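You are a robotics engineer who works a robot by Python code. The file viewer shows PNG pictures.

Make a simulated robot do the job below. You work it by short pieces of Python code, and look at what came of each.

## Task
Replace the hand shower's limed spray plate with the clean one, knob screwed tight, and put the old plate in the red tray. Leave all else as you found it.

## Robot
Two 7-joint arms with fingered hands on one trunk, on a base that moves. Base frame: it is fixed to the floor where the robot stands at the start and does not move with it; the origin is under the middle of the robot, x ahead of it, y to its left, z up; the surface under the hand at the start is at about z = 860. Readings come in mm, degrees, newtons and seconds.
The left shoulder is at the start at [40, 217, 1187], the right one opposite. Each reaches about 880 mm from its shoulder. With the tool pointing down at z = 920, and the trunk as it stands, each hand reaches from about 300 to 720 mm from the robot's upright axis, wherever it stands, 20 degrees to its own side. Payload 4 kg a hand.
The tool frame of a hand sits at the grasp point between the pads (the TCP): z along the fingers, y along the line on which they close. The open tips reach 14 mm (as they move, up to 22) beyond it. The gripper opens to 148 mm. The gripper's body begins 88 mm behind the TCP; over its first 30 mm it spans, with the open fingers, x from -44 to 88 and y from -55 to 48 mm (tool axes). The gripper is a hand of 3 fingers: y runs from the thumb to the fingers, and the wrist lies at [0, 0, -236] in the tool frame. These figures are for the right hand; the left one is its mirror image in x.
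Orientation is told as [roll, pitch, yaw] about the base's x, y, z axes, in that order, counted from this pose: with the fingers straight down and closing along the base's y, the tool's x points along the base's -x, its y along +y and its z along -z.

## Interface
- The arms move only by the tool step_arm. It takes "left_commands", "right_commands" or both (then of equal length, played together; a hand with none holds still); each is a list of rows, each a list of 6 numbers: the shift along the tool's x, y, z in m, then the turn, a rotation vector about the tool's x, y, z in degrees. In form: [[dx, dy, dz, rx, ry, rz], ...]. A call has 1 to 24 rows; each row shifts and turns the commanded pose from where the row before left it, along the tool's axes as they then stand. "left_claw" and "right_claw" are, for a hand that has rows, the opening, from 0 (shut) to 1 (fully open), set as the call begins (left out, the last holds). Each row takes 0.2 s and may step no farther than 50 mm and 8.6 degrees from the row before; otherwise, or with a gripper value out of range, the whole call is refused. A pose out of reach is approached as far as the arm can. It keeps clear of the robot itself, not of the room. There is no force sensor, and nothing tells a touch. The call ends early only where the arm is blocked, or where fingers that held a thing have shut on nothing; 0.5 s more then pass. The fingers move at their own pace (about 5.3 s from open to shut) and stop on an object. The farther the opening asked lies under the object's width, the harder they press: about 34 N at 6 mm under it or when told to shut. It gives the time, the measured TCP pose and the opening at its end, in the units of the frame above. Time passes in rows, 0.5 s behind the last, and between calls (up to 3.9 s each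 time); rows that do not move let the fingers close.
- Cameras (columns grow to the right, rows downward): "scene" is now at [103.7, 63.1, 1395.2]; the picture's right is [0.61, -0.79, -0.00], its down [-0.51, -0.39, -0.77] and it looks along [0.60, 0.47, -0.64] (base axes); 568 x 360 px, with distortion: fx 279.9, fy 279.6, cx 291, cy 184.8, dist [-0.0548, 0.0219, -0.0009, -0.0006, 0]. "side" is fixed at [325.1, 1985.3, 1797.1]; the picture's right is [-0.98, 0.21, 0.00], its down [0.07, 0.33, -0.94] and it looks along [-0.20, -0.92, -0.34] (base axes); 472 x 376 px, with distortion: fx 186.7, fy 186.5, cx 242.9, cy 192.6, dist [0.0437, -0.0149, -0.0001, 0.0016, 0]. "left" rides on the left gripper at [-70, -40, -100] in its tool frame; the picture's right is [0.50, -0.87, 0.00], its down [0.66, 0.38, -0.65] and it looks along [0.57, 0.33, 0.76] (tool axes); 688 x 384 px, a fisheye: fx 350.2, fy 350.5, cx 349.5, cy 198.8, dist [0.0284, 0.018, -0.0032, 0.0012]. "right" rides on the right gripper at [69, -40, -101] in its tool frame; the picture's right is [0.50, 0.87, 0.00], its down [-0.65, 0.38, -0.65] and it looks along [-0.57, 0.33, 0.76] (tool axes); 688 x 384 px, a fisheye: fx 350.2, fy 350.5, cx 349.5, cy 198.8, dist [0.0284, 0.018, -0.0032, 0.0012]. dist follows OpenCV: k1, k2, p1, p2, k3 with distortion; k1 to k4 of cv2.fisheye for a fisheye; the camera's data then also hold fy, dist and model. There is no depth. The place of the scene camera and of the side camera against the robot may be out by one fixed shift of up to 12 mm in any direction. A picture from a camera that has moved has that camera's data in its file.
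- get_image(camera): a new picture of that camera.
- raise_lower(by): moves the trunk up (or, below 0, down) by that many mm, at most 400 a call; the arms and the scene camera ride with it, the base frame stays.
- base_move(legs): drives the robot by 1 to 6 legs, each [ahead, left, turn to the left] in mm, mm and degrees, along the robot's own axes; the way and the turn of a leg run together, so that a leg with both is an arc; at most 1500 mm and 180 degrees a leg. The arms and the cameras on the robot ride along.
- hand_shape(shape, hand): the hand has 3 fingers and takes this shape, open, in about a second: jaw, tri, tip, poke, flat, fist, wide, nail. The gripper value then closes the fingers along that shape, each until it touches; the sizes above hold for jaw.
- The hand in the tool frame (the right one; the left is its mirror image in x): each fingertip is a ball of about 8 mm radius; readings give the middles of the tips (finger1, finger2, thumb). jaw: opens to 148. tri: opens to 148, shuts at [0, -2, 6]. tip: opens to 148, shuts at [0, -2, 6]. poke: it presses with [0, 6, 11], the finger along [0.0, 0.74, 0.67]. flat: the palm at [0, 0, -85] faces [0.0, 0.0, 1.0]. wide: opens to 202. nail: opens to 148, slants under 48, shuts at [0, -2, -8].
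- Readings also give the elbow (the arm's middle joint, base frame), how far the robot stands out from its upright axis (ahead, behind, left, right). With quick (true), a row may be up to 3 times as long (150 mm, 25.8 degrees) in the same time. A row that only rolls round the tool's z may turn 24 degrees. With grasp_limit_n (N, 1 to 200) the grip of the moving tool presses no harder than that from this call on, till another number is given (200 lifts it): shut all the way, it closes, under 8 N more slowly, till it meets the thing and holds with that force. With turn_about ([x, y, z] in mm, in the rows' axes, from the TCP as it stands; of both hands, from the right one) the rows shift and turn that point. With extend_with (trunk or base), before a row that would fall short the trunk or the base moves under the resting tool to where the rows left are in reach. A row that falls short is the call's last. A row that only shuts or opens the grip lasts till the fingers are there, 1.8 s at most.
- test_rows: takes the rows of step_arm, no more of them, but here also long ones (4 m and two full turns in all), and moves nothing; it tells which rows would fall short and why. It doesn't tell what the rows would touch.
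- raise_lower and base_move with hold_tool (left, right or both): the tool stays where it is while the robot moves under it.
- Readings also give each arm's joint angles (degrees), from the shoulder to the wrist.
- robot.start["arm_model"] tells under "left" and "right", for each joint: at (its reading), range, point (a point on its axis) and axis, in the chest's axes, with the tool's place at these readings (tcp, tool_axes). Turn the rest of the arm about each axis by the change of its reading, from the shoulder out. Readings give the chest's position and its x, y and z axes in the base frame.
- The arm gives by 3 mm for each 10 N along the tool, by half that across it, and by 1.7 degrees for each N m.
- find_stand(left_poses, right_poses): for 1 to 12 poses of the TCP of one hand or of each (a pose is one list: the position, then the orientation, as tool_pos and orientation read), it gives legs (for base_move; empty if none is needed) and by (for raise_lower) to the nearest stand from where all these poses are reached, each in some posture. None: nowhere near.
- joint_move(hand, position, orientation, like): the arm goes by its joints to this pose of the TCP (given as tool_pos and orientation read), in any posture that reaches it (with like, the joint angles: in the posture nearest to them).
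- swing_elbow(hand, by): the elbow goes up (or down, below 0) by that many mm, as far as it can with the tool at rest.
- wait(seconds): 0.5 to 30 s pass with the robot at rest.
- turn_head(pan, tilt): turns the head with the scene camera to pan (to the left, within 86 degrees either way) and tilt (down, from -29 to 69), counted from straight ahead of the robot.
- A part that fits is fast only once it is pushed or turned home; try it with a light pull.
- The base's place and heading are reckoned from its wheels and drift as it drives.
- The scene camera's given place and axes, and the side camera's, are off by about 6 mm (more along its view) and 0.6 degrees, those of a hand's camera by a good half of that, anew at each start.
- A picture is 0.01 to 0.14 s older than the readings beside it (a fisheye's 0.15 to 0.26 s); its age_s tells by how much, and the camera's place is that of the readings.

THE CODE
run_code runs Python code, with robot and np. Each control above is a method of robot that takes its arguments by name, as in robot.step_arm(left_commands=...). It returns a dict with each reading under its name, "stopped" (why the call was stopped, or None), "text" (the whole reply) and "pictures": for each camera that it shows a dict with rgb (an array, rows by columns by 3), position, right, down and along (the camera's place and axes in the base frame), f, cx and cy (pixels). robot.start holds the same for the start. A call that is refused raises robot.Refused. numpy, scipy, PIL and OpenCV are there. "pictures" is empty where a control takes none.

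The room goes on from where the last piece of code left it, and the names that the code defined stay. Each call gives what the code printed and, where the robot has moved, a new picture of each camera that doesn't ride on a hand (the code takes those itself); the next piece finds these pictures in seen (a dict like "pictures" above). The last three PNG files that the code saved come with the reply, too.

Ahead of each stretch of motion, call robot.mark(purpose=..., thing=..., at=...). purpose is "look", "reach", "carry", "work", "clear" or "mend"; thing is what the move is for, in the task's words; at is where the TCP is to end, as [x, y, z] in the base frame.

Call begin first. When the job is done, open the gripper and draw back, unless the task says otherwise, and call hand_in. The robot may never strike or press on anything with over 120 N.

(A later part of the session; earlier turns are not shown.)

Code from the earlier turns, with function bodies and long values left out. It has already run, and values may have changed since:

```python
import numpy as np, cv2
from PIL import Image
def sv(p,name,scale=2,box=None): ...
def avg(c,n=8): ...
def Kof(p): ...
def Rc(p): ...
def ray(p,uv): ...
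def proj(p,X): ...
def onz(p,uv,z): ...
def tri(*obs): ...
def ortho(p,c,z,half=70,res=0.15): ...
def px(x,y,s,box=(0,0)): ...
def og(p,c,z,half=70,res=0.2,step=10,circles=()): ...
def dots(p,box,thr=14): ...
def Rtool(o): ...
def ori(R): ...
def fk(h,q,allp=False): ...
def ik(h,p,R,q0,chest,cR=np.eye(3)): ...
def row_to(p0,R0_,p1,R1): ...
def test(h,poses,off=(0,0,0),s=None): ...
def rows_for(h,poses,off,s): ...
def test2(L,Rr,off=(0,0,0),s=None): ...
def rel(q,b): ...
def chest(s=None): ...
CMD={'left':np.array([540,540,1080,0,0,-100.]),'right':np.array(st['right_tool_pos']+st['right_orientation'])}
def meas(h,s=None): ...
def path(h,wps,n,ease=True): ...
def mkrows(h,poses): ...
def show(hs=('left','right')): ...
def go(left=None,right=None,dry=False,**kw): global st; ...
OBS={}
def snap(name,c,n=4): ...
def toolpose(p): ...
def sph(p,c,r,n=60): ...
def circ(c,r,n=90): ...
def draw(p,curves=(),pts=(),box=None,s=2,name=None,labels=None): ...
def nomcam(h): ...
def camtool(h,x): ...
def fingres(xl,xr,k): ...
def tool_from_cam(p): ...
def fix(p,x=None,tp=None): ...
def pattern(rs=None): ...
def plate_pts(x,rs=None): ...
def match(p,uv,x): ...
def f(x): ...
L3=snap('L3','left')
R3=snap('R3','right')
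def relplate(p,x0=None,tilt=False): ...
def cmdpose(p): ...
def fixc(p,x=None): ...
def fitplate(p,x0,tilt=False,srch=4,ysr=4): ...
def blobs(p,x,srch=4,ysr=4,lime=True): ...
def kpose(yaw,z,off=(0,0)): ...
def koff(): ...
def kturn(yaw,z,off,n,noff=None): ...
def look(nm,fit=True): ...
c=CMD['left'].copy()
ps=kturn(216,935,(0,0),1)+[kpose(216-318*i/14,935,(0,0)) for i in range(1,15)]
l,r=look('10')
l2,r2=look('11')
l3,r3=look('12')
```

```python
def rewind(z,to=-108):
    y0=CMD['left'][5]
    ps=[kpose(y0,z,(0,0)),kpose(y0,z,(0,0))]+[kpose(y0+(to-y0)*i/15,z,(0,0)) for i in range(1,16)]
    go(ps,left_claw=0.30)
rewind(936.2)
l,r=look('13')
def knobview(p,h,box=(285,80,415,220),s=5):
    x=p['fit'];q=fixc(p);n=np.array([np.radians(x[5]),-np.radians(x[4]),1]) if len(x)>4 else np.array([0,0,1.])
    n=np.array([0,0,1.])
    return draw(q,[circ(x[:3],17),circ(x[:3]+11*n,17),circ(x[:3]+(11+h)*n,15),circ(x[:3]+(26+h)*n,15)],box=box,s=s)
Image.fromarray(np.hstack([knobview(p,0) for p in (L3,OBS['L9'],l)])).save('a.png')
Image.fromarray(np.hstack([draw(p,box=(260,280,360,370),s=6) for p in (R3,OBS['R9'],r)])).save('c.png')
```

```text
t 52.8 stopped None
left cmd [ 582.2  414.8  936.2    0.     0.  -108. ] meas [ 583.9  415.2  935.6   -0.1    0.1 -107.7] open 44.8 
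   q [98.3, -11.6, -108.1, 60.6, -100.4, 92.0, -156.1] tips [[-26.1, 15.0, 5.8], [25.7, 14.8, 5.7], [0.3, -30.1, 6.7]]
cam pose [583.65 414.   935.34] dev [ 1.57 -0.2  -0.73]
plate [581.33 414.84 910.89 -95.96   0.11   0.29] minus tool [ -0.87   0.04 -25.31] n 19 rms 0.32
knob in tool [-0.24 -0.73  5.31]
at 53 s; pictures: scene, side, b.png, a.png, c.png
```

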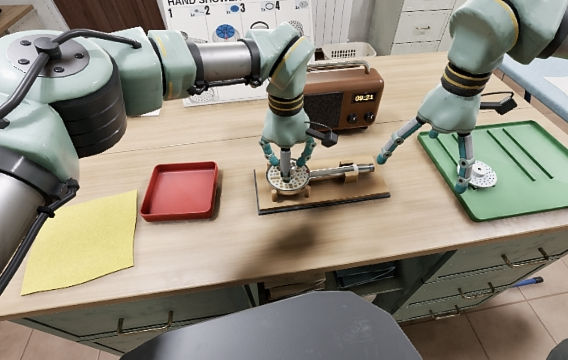

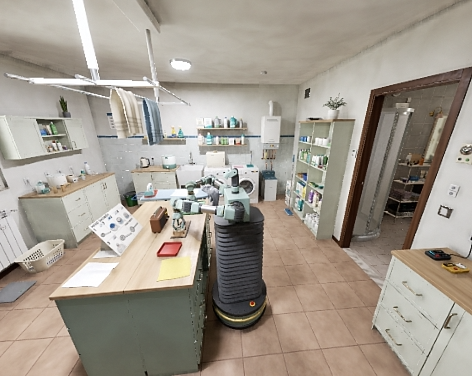

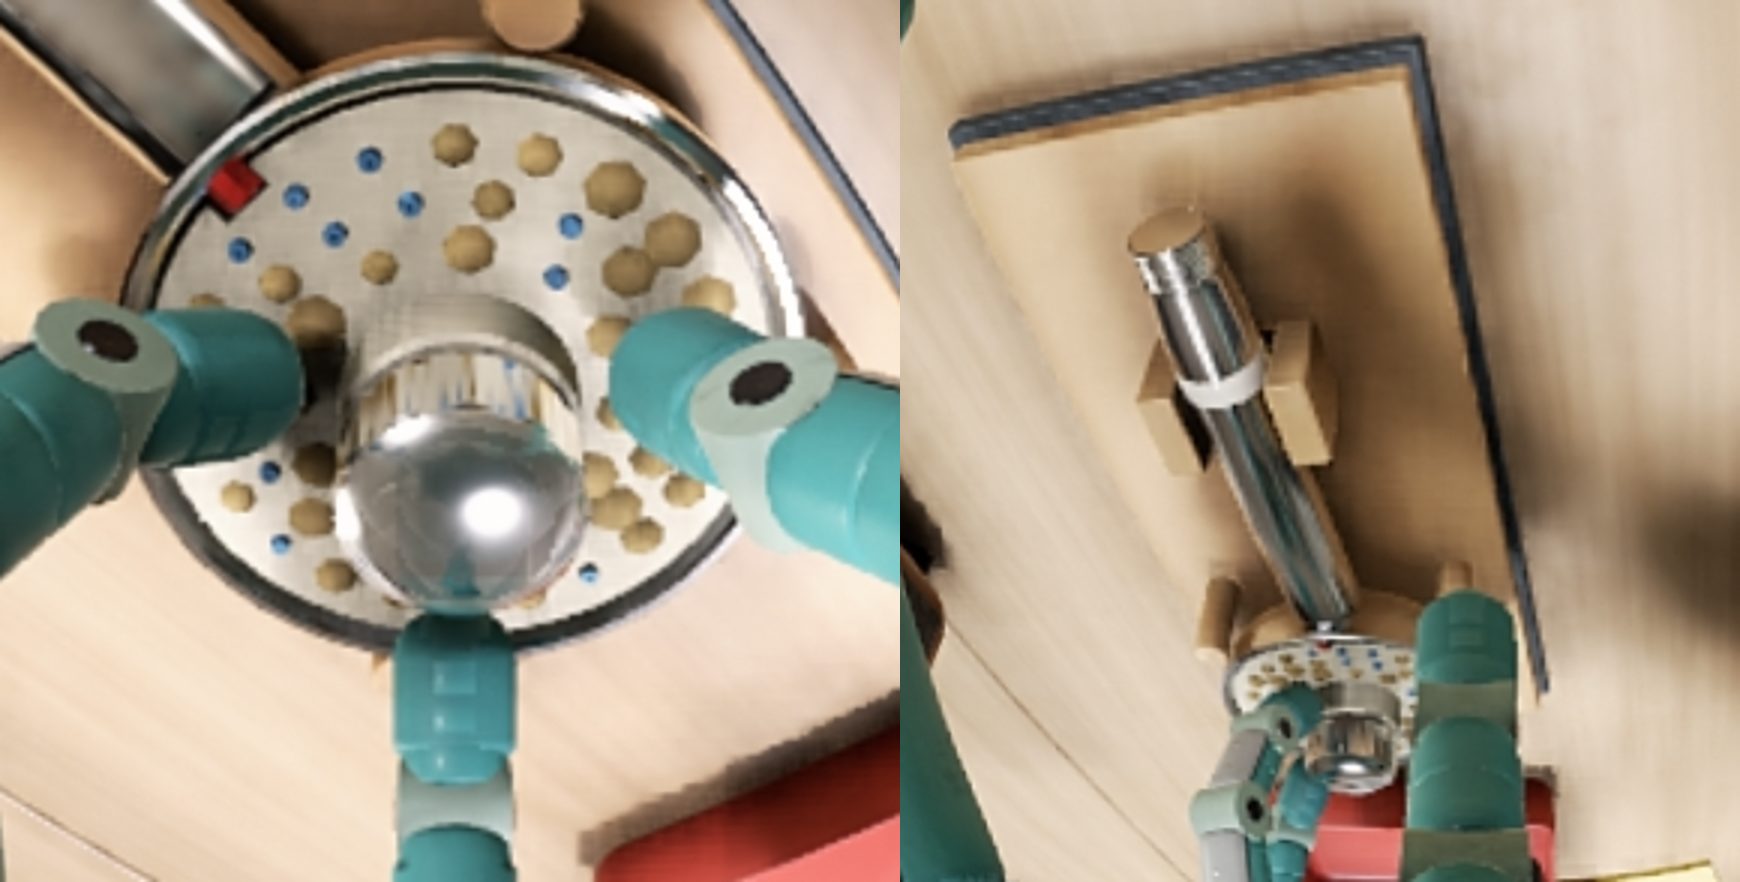

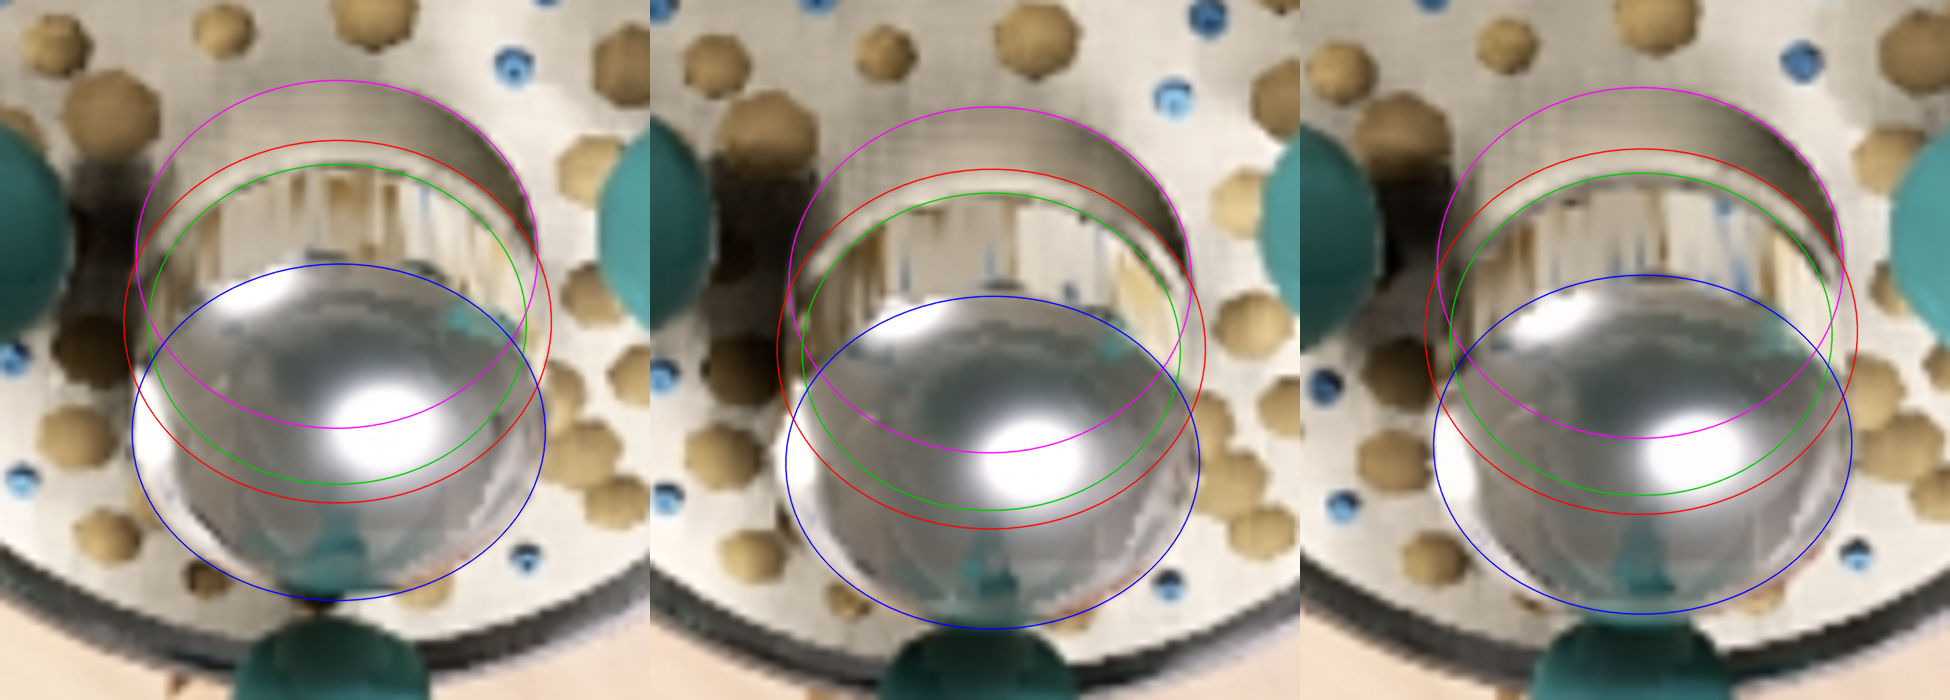

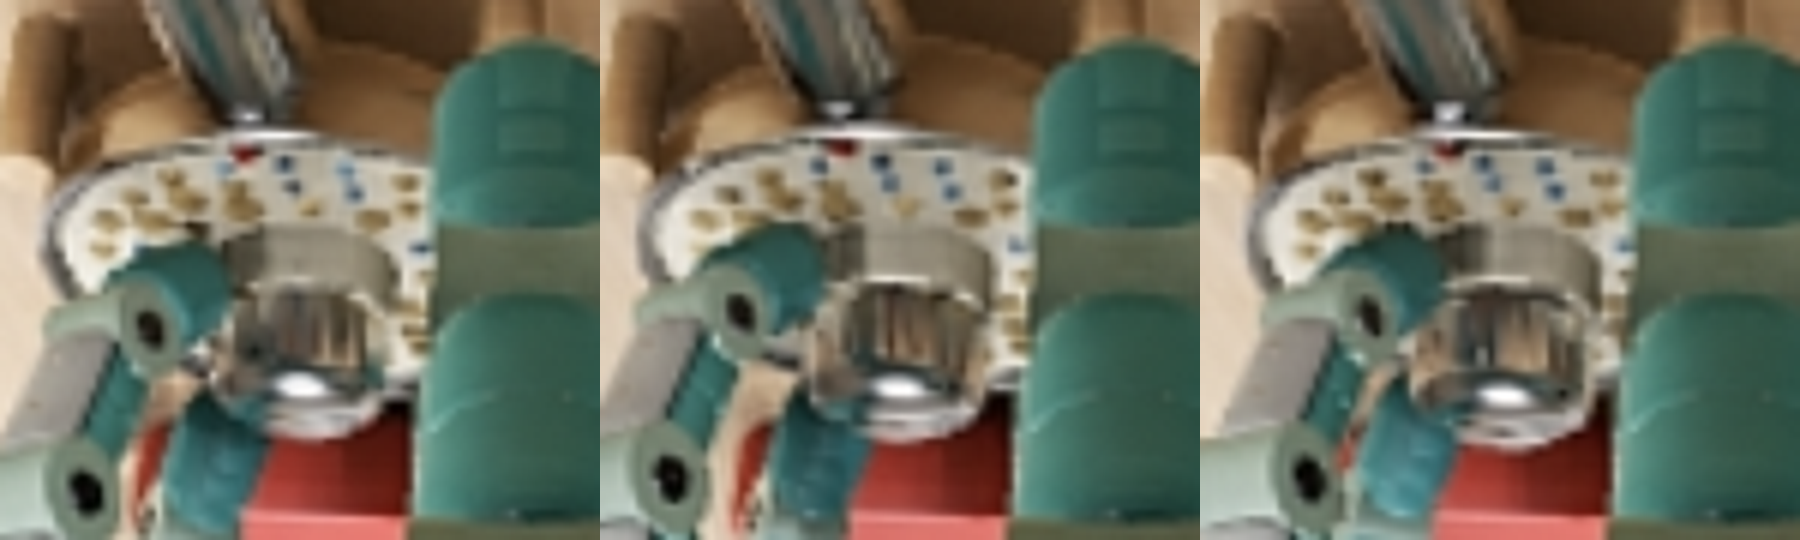

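```python
KXY=np.array([581.9,414.8])
def unscrew(z0,z1,y1=222,n=15):
    y0=CMD['left'][5]
    ps=[kpose(y0,z0,(0,0))]*4+[kpose(y0+(y1-y0)*i/n,z0+1.15*i/n+(z1-z0-1.15)*max(0,(i-n+5)/5),np.array((-0.6,0.4))*min(1,i/3)) for i in range(1,n+1)]
    go(ps,left_claw=0.0)
unscrew(937.6,940.6)
l3b,r3b=look('14')
Image.fromarray(np.hstack([knobview(p,0,s=6) for p in (l3,l3b)])).save('a.png')
Image.fromarray(np.hstack([draw(p,box=(260,280,360,370),s=8) for p in (r3,r3b)])).save('c.png')
```

```text
t 57.2 stopped None
left cmd [582.08 415.5  940.6    0.     0.   222.  ] meas [ 583.1  416.2  940.     0.    -0.1 -138.1] open 26.2 
   q [83.2, -10.3, -79.4, 61.0, -142.3, 119.3, 161.5] tips [[-16.9, 11.2, 5.8], [15.8, 8.6, 5.9], [0.2, -21.5, 4.5]]
cam pose [582.94 414.76 939.66] dev [ 0.94 -0.02 -0.77]
plate [582.55 415.94 912.09 -94.41  -0.14   0.04] minus tool [  0.48   0.44 -28.51] n 18 rms 0.26
knob in tool [ 0.69 -0.04  8.51]
at 57 s; pictures: scene, side, b.png, a.png, c.png
```

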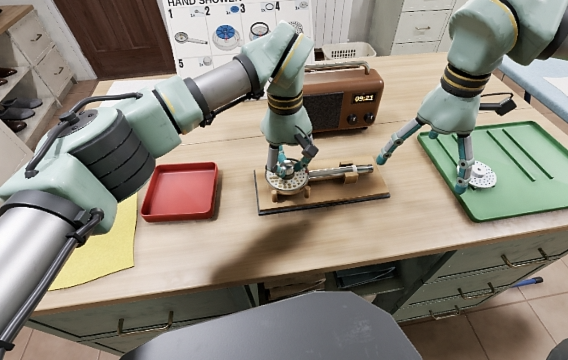

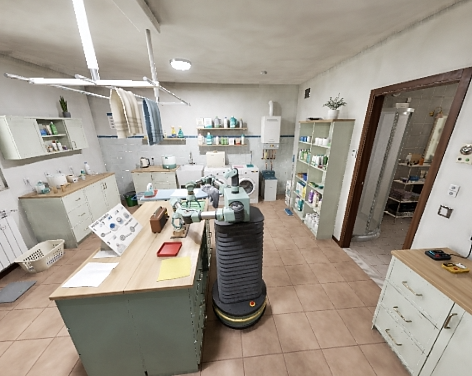

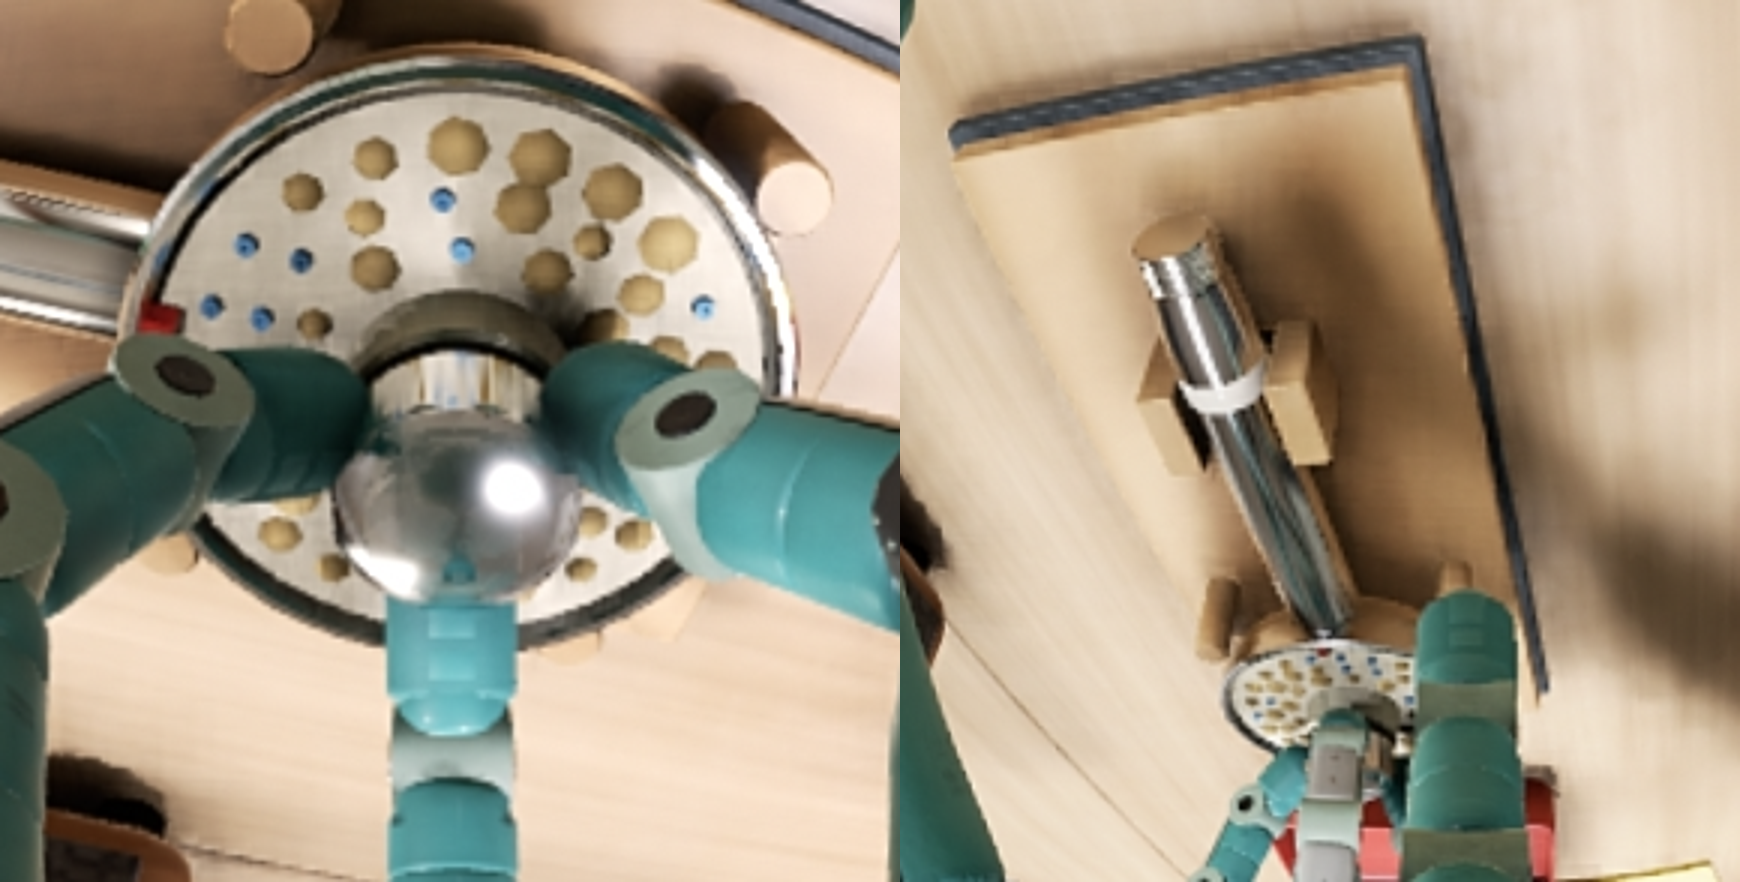

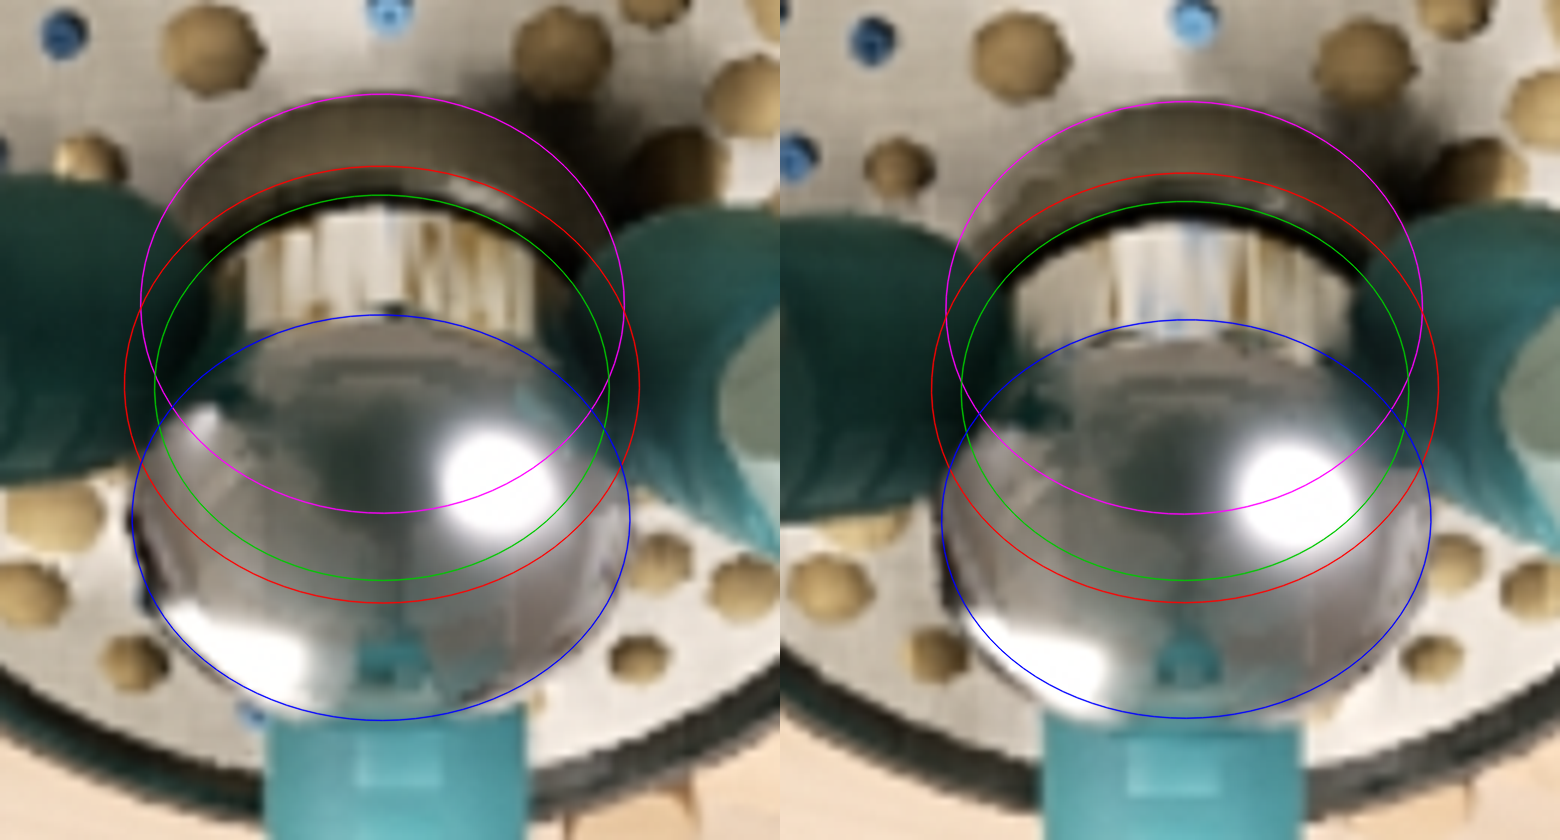

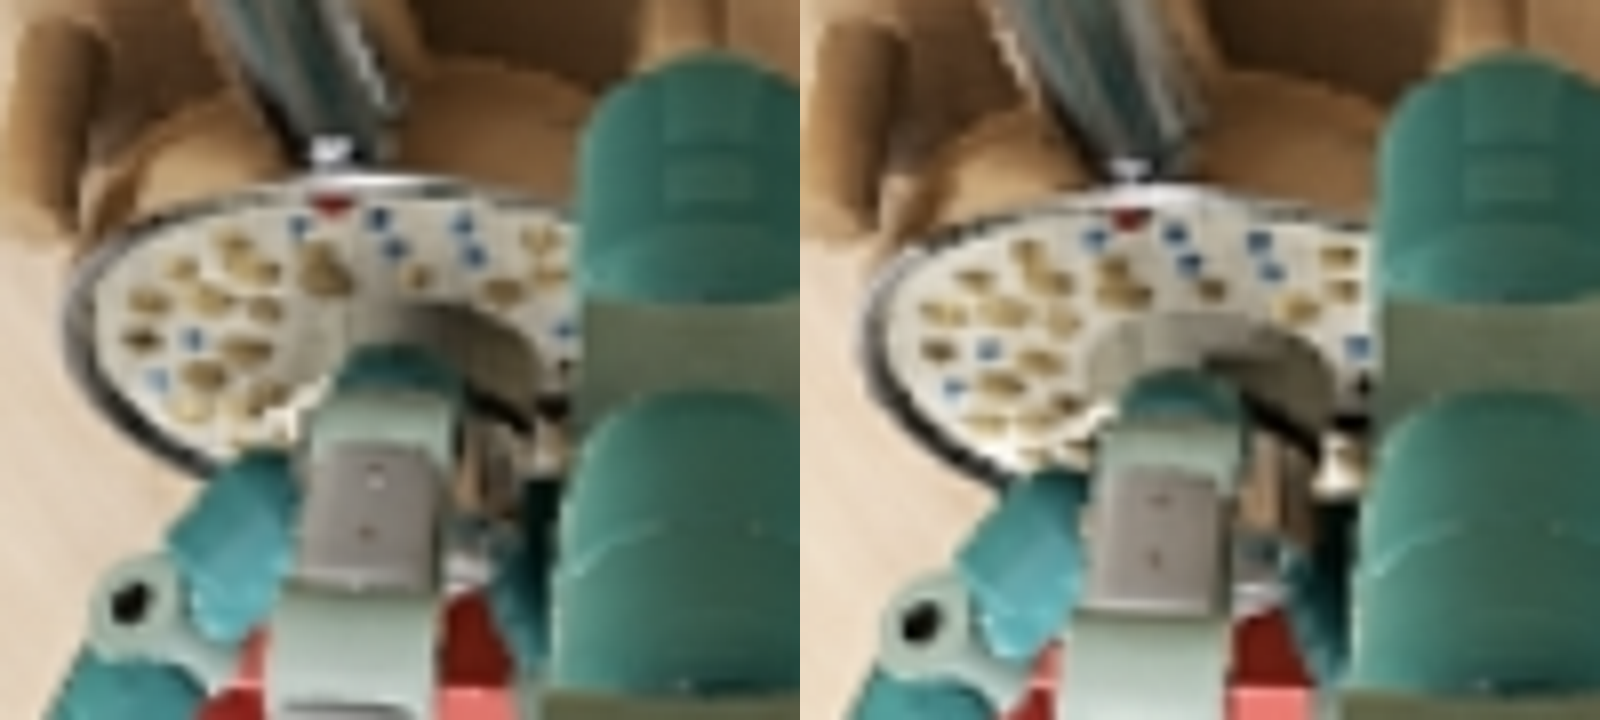

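```python
rewind(938.7)
la,ra=look('15')
unscrew(938.7,941.8)
l4,r4=look('16')
Image.fromarray(np.hstack([knobview(p,0,s=5) for p in (la,l3b,l4)])).save('a.png')
Image.fromarray(np.hstack([draw(p,box=(260,280,360,370),s=6) for p in (ra,r3b,r4)])).save('c.png')
```

```text
t 61.3 stopped None
left cmd [ 581.9  414.8  938.7    0.     0.  -108. ] meas [ 581.4  414.9  938.     0.     0.1 -107.8] open 44.3 
   q [98.2, -11.3, -107.5, 61.1, -101.1, 92.5, -155.8] tips [[-26.3, 15.4, 6.3], [26.7, 15.2, 6.1], [0.5, -29.6, 5.4]]
cam pose [580.77 414.69 939.14] dev [-0.82 -0.   -0.13]
plate [583.19 416.65 910.23 -96.61  -0.47  -0.07] minus tool [  1.29   1.85 -28.47] n 20 rms 0.31
knob in tool [2.31 0.59 8.47]
t 66.8 stopped None
left cmd [582.08 415.5  941.8    0.     0.   222.  ] meas [ 582.1  415.2  941.2   -0.1   -0.2 -138. ] open 25.4 
   q [83.9, -10.3, -80.3, 61.0, -140.7, 118.7, 162.0] tips [[-16.5, 10.3, 5.6], [18.0, 10.9, 5.8], [0.1, -20.3, 6.1]]
cam pose [582.34 413.39 941.91] dev [ 0.14 -1.2  -0.24]
plate [583.95 416.26 912.51 -94.29   0.41   0.66] minus tool [  1.87   0.76 -29.29] n 20 rms 0.29
knob in tool [1.97 0.94 9.29]
at 67 s; pictures: scene, side, b.png, a.png, c.png
```

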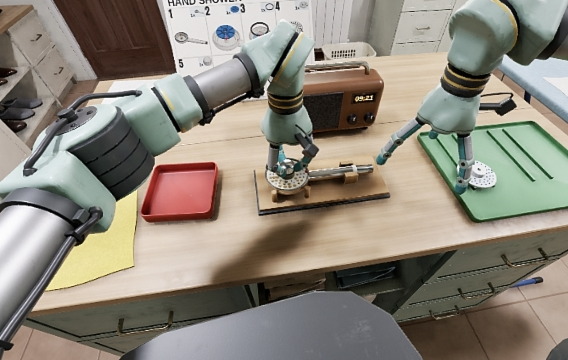

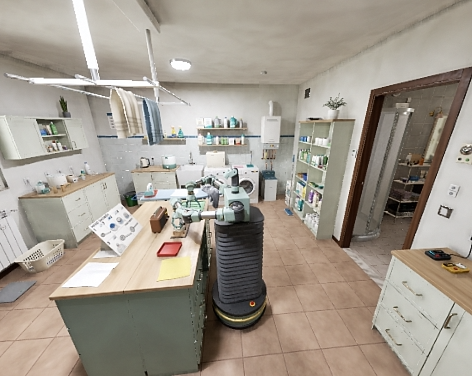

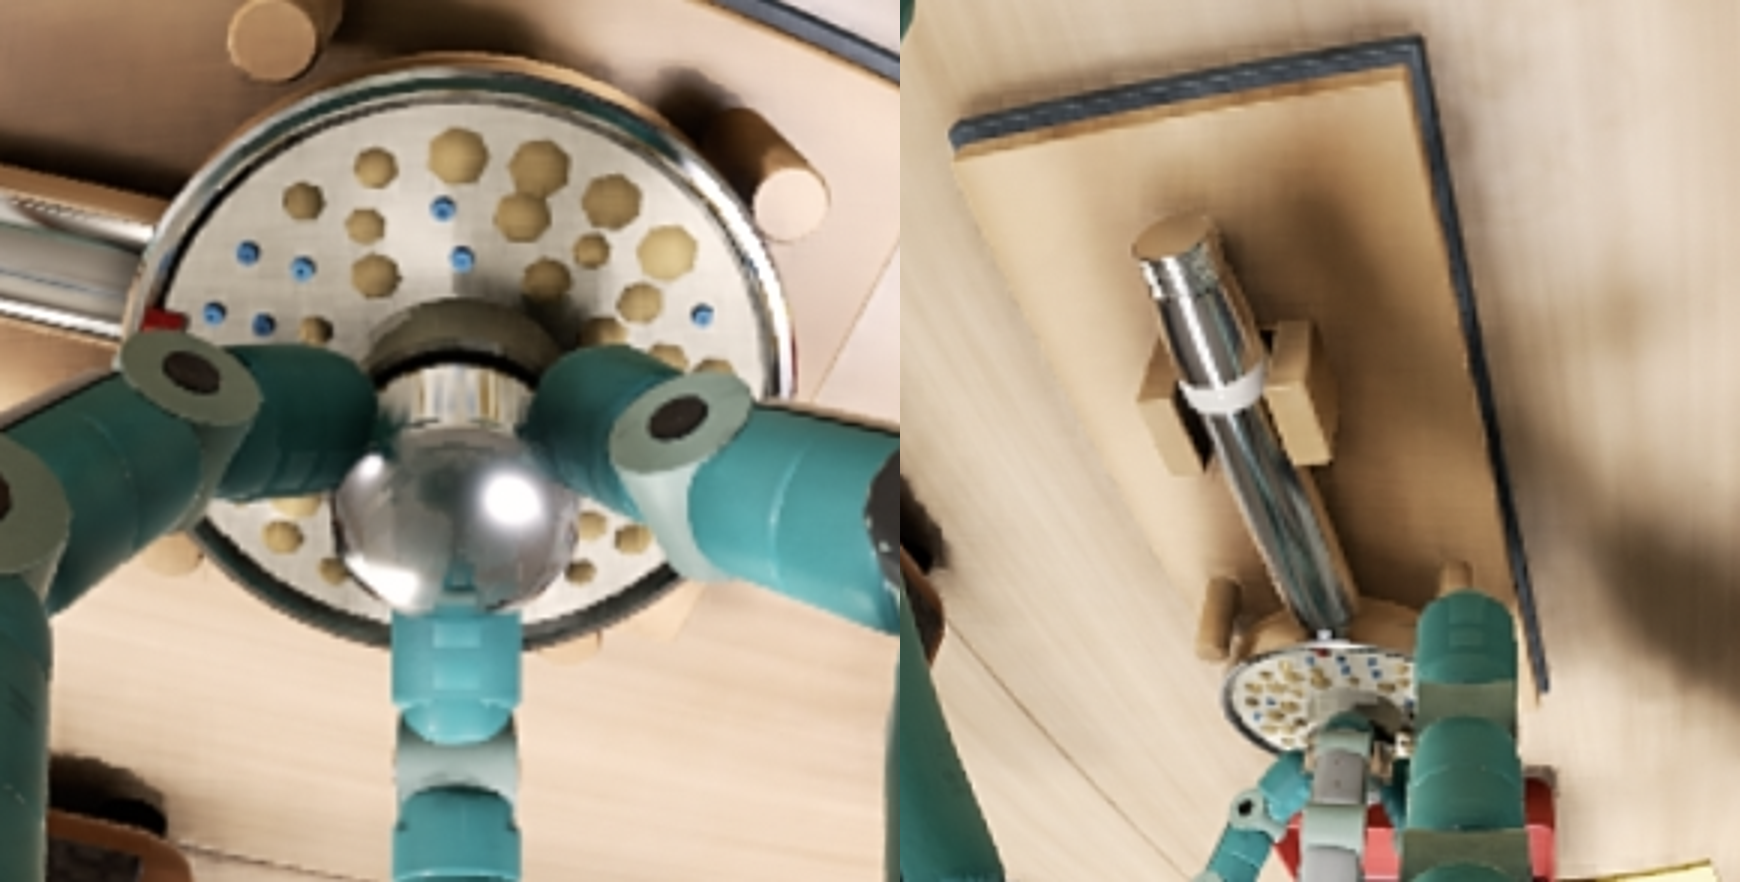

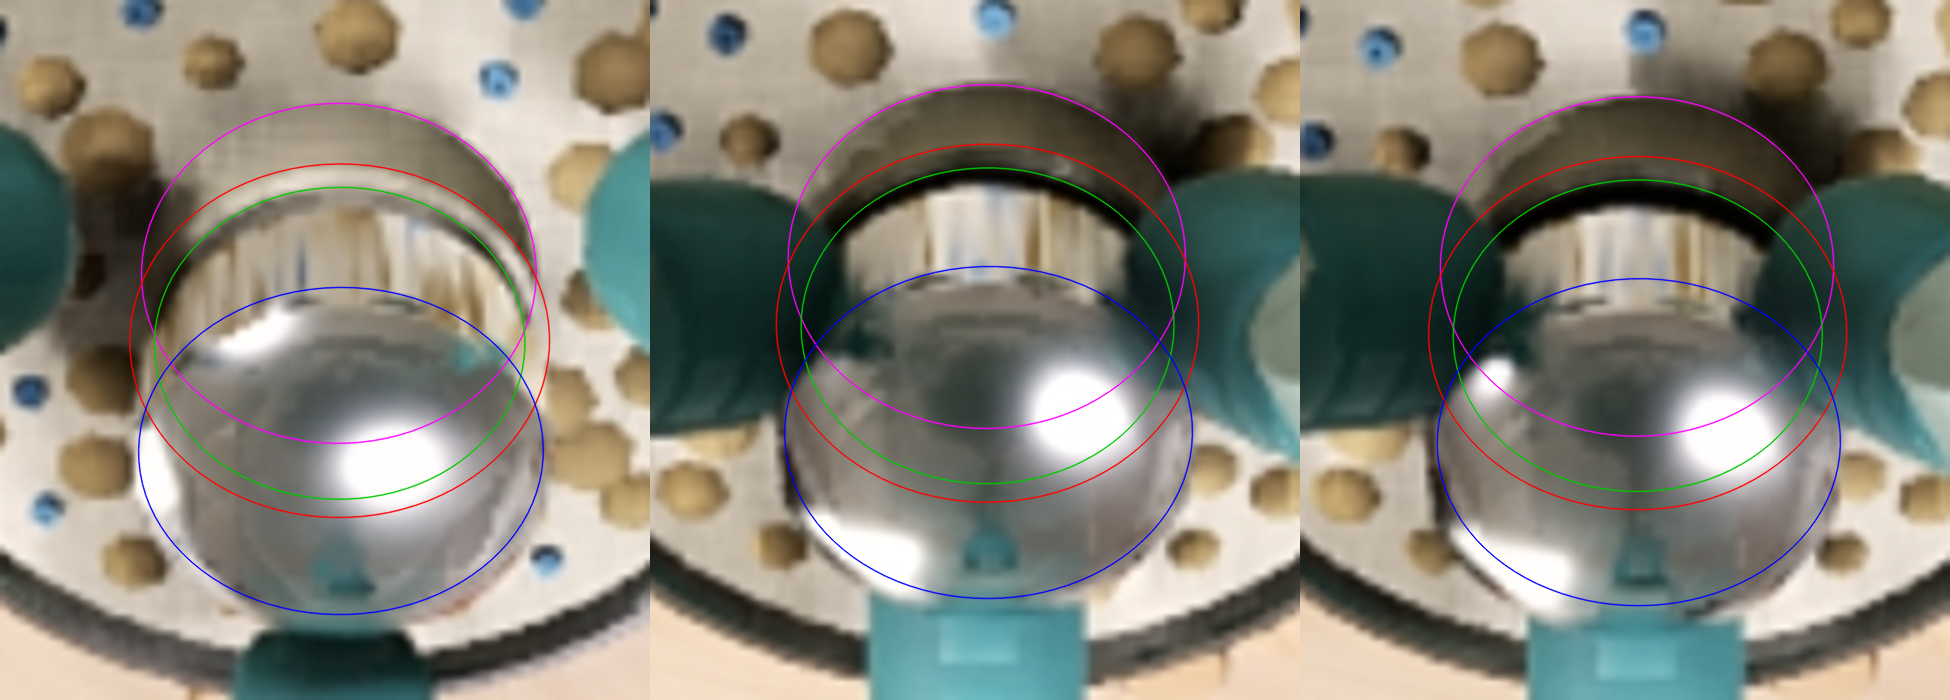

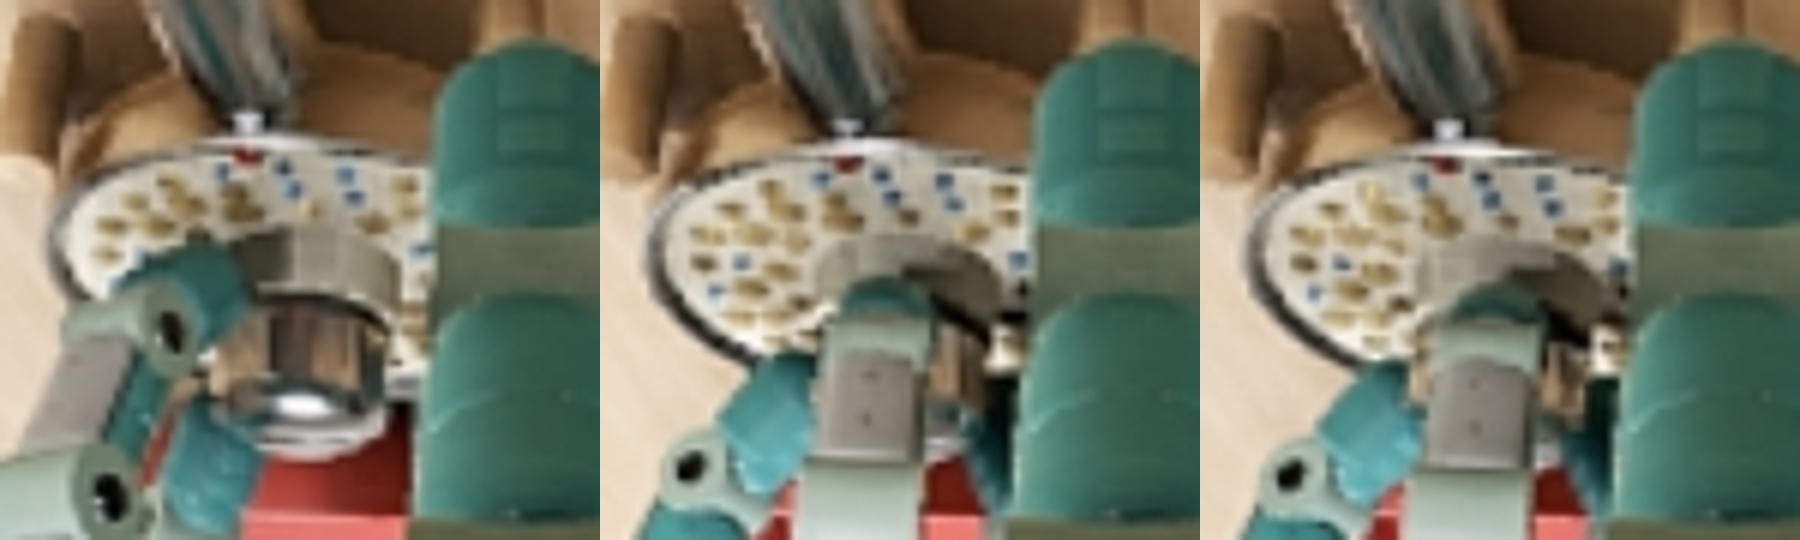

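```python
KXY=np.array([582.3,415.0])
rewind(939.6)
la,ra=look('17')
unscrew(939.6,942.8)
l5,r5=look('18')
Image.fromarray(np.hstack([knobview(p,0,s=5) for p in (la,l4,l5)])).save('a.png')
Image.fromarray(np.hstack([draw(p,box=(260,280,360,370),s=6) for p in (ra,r4,r5)])).save('c.png')
```

```text
t 70.9 stopped None
left cmd [ 582.3  415.   939.6    0.     0.  -108. ] meas [ 582.8  415.6  939.4    0.1    0.1 -107.6] open 43.3 
   q [98.8, -11.3, -108.0, 61.1, -100.3, 92.0, -155.7] tips [[-25.2, 15.2, 5.8], [25.9, 15.1, 5.8], [-0.2, -29.9, 6.6]]
cam pose [582.55 414.06 938.92] dev [ 0.37 -0.17 -0.44]
plate [583.03 416.5  909.83 -96.58   0.11   0.17] minus tool [  0.73   1.5  -29.77] n 18 rms 0.28
knob in tool [1.63 0.3  9.77]
t 76.4 stopped None
left cmd [582.48 415.7  942.8    0.     0.   222.  ] meas [ 582.2  415.8  943.4   -0.2   -0.2 -138.1] open 24.8 
   q [84.5, -10.2, -81.2, 60.9, -139.1, 117.7, 162.7] tips [[-17.2, 10.4, 4.9], [17.4, 10.3, 5.9], [-0.1, -20.5, 6.0]]
cam pose [582.63 414.81 942.49] dev [-0.06 -0.39  0.14]
plate [584.4  415.13 909.39 -94.73  -0.69   0.37] minus tool [  1.92  -0.56 -33.41] n 18 rms 0.32
knob in tool [ 1.31  1.61 13.41]
at 76 s; pictures: scene, side, b.png, a.png, c.png
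```

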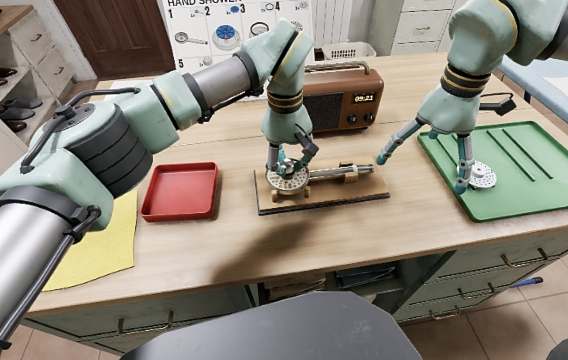

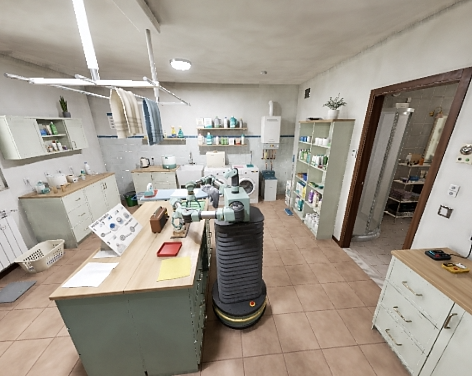

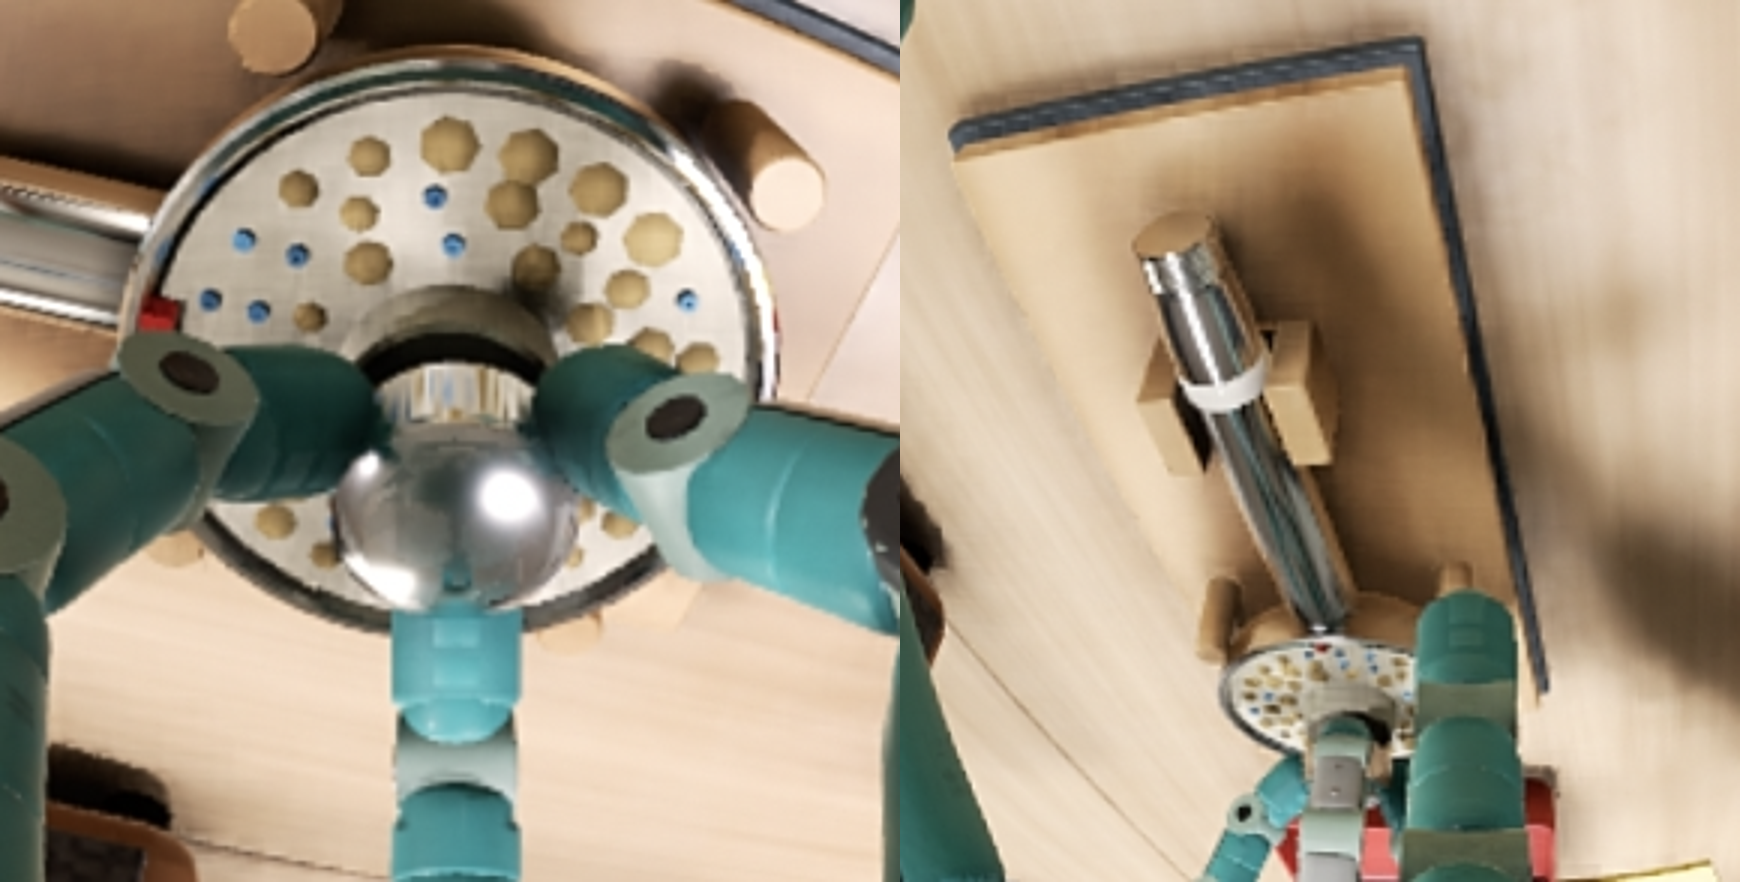

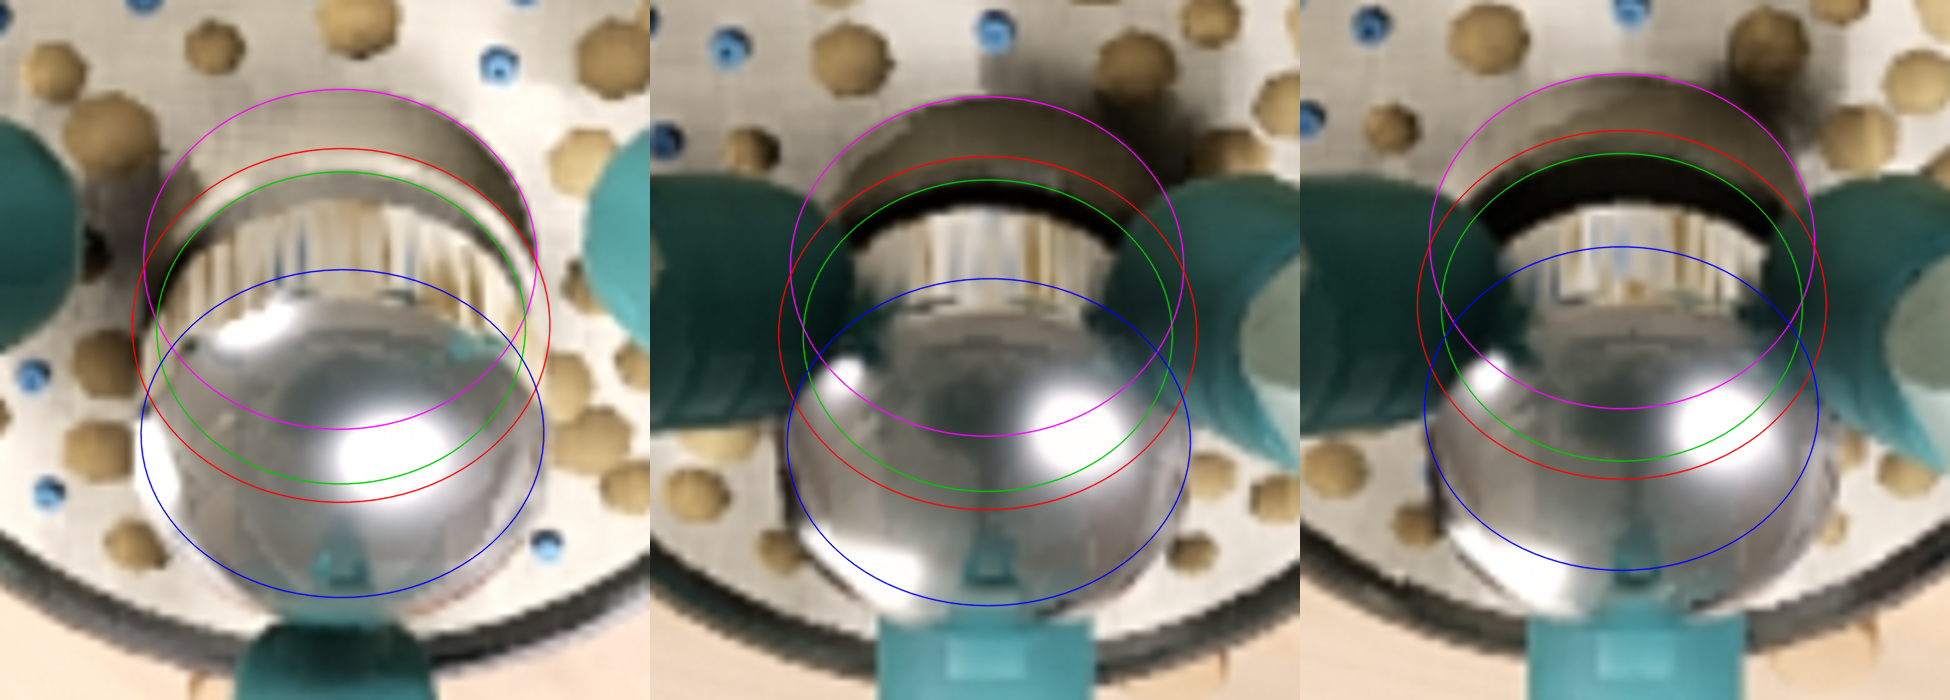

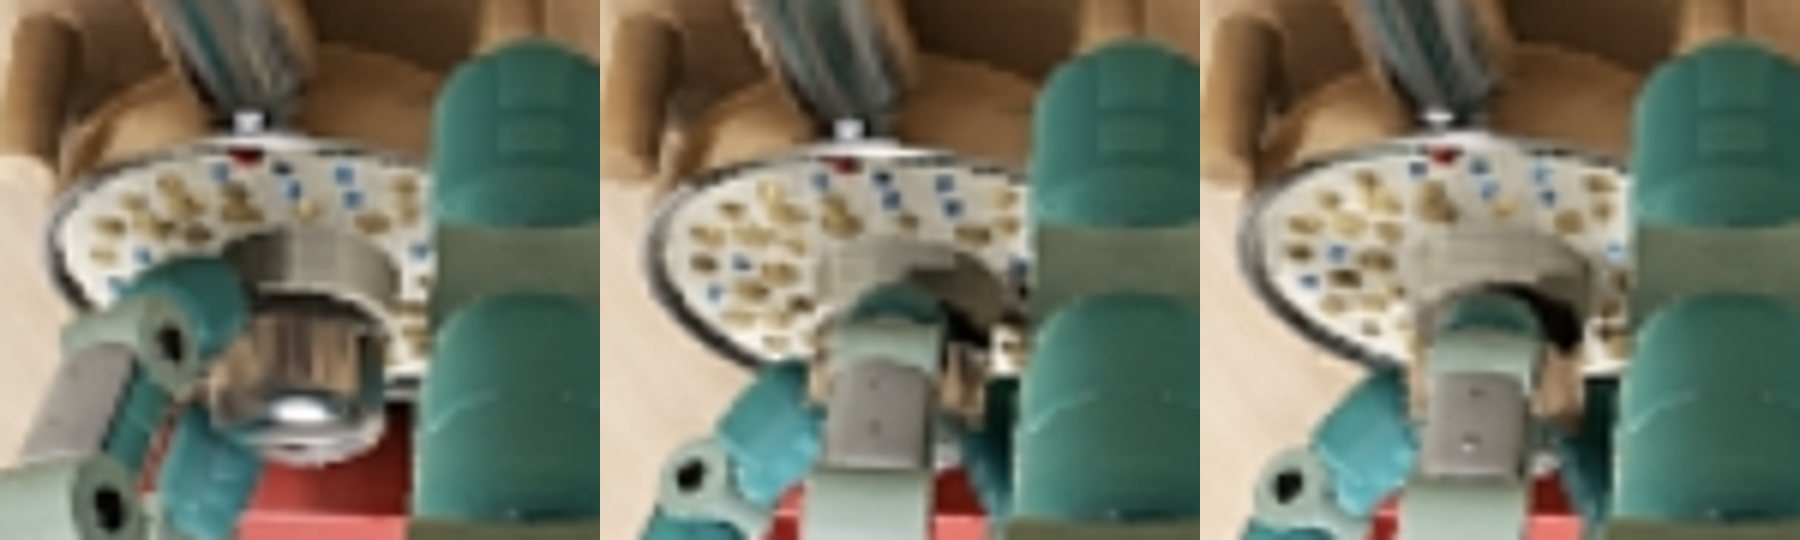

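```python
KFREE=CMD['left'].copy();LFREE=l5
robot.mark(purpose='carry',thing='knob (lift it off and hold it aside)',at=[500,900,1000])
c=KFREE
pl=np.vstack([[c+[0,0,z,0,0,0] for z in (3,9,17,27)]])
sv_=CMD['left'];CMD['left']=pl[-1]
pl=np.vstack([pl,path('left',[[578,445,990,0,0,222],[500,900,1000,0,0,222]],16)]);CMD['left']=sv_
pr=np.vstack([[CMD['right']]*8,path('right',[[583.5,415,975,0,0,54]],12)])
t=go(pl,pr,dry=True);print(t)
if t.startswith('every'):
    go(pl,pr,right_claw=0.45)
    r=snap('R19','right');l=snap('L19','left')
    draw(r,box=(200,0,500,300),s=4,name='a.png');draw(l,box=(200,0,500,300),s=3,name='b.png')
    fitplate(r,[583.5,415,909.3,-95],True)
```

```text
every row is in reach
t 81.9 stopped None
left cmd [ 500.  900. 1000.    0.    0.  222.] meas [ 499.4  900.1  999.5   -0.1   -0.3 -138.2] open 24.9 
   q [88.8, 64.6, -78.3, 111.9, -129.9, 124.2, 136.3] tips [[-17.2, 10.4, 4.9], [17.8, 10.0, 6.1], [-0.1, -20.5, 6.0]]
right cmd [583.5 415.  975.    0.    0.   54. ] meas [582.9 416.3 974.2   0.1   0.1  54. ] open 67.0 
   q [100.2, 29.1, -100.7, 94.8, -112.7, 100.6, 69.2] tips [[35.2, 21.0, 5.8], [-35.1, 21.4, 5.7], [0.6, -41.5, 5.7]]
plate [582.36 415.54 909.33 -95.58  -0.02   0.05] minus tool [ -1.14   0.54 -65.67] n 42 rms 0.23
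at 82 s; pictures: scene, side, a.png, b.png
```

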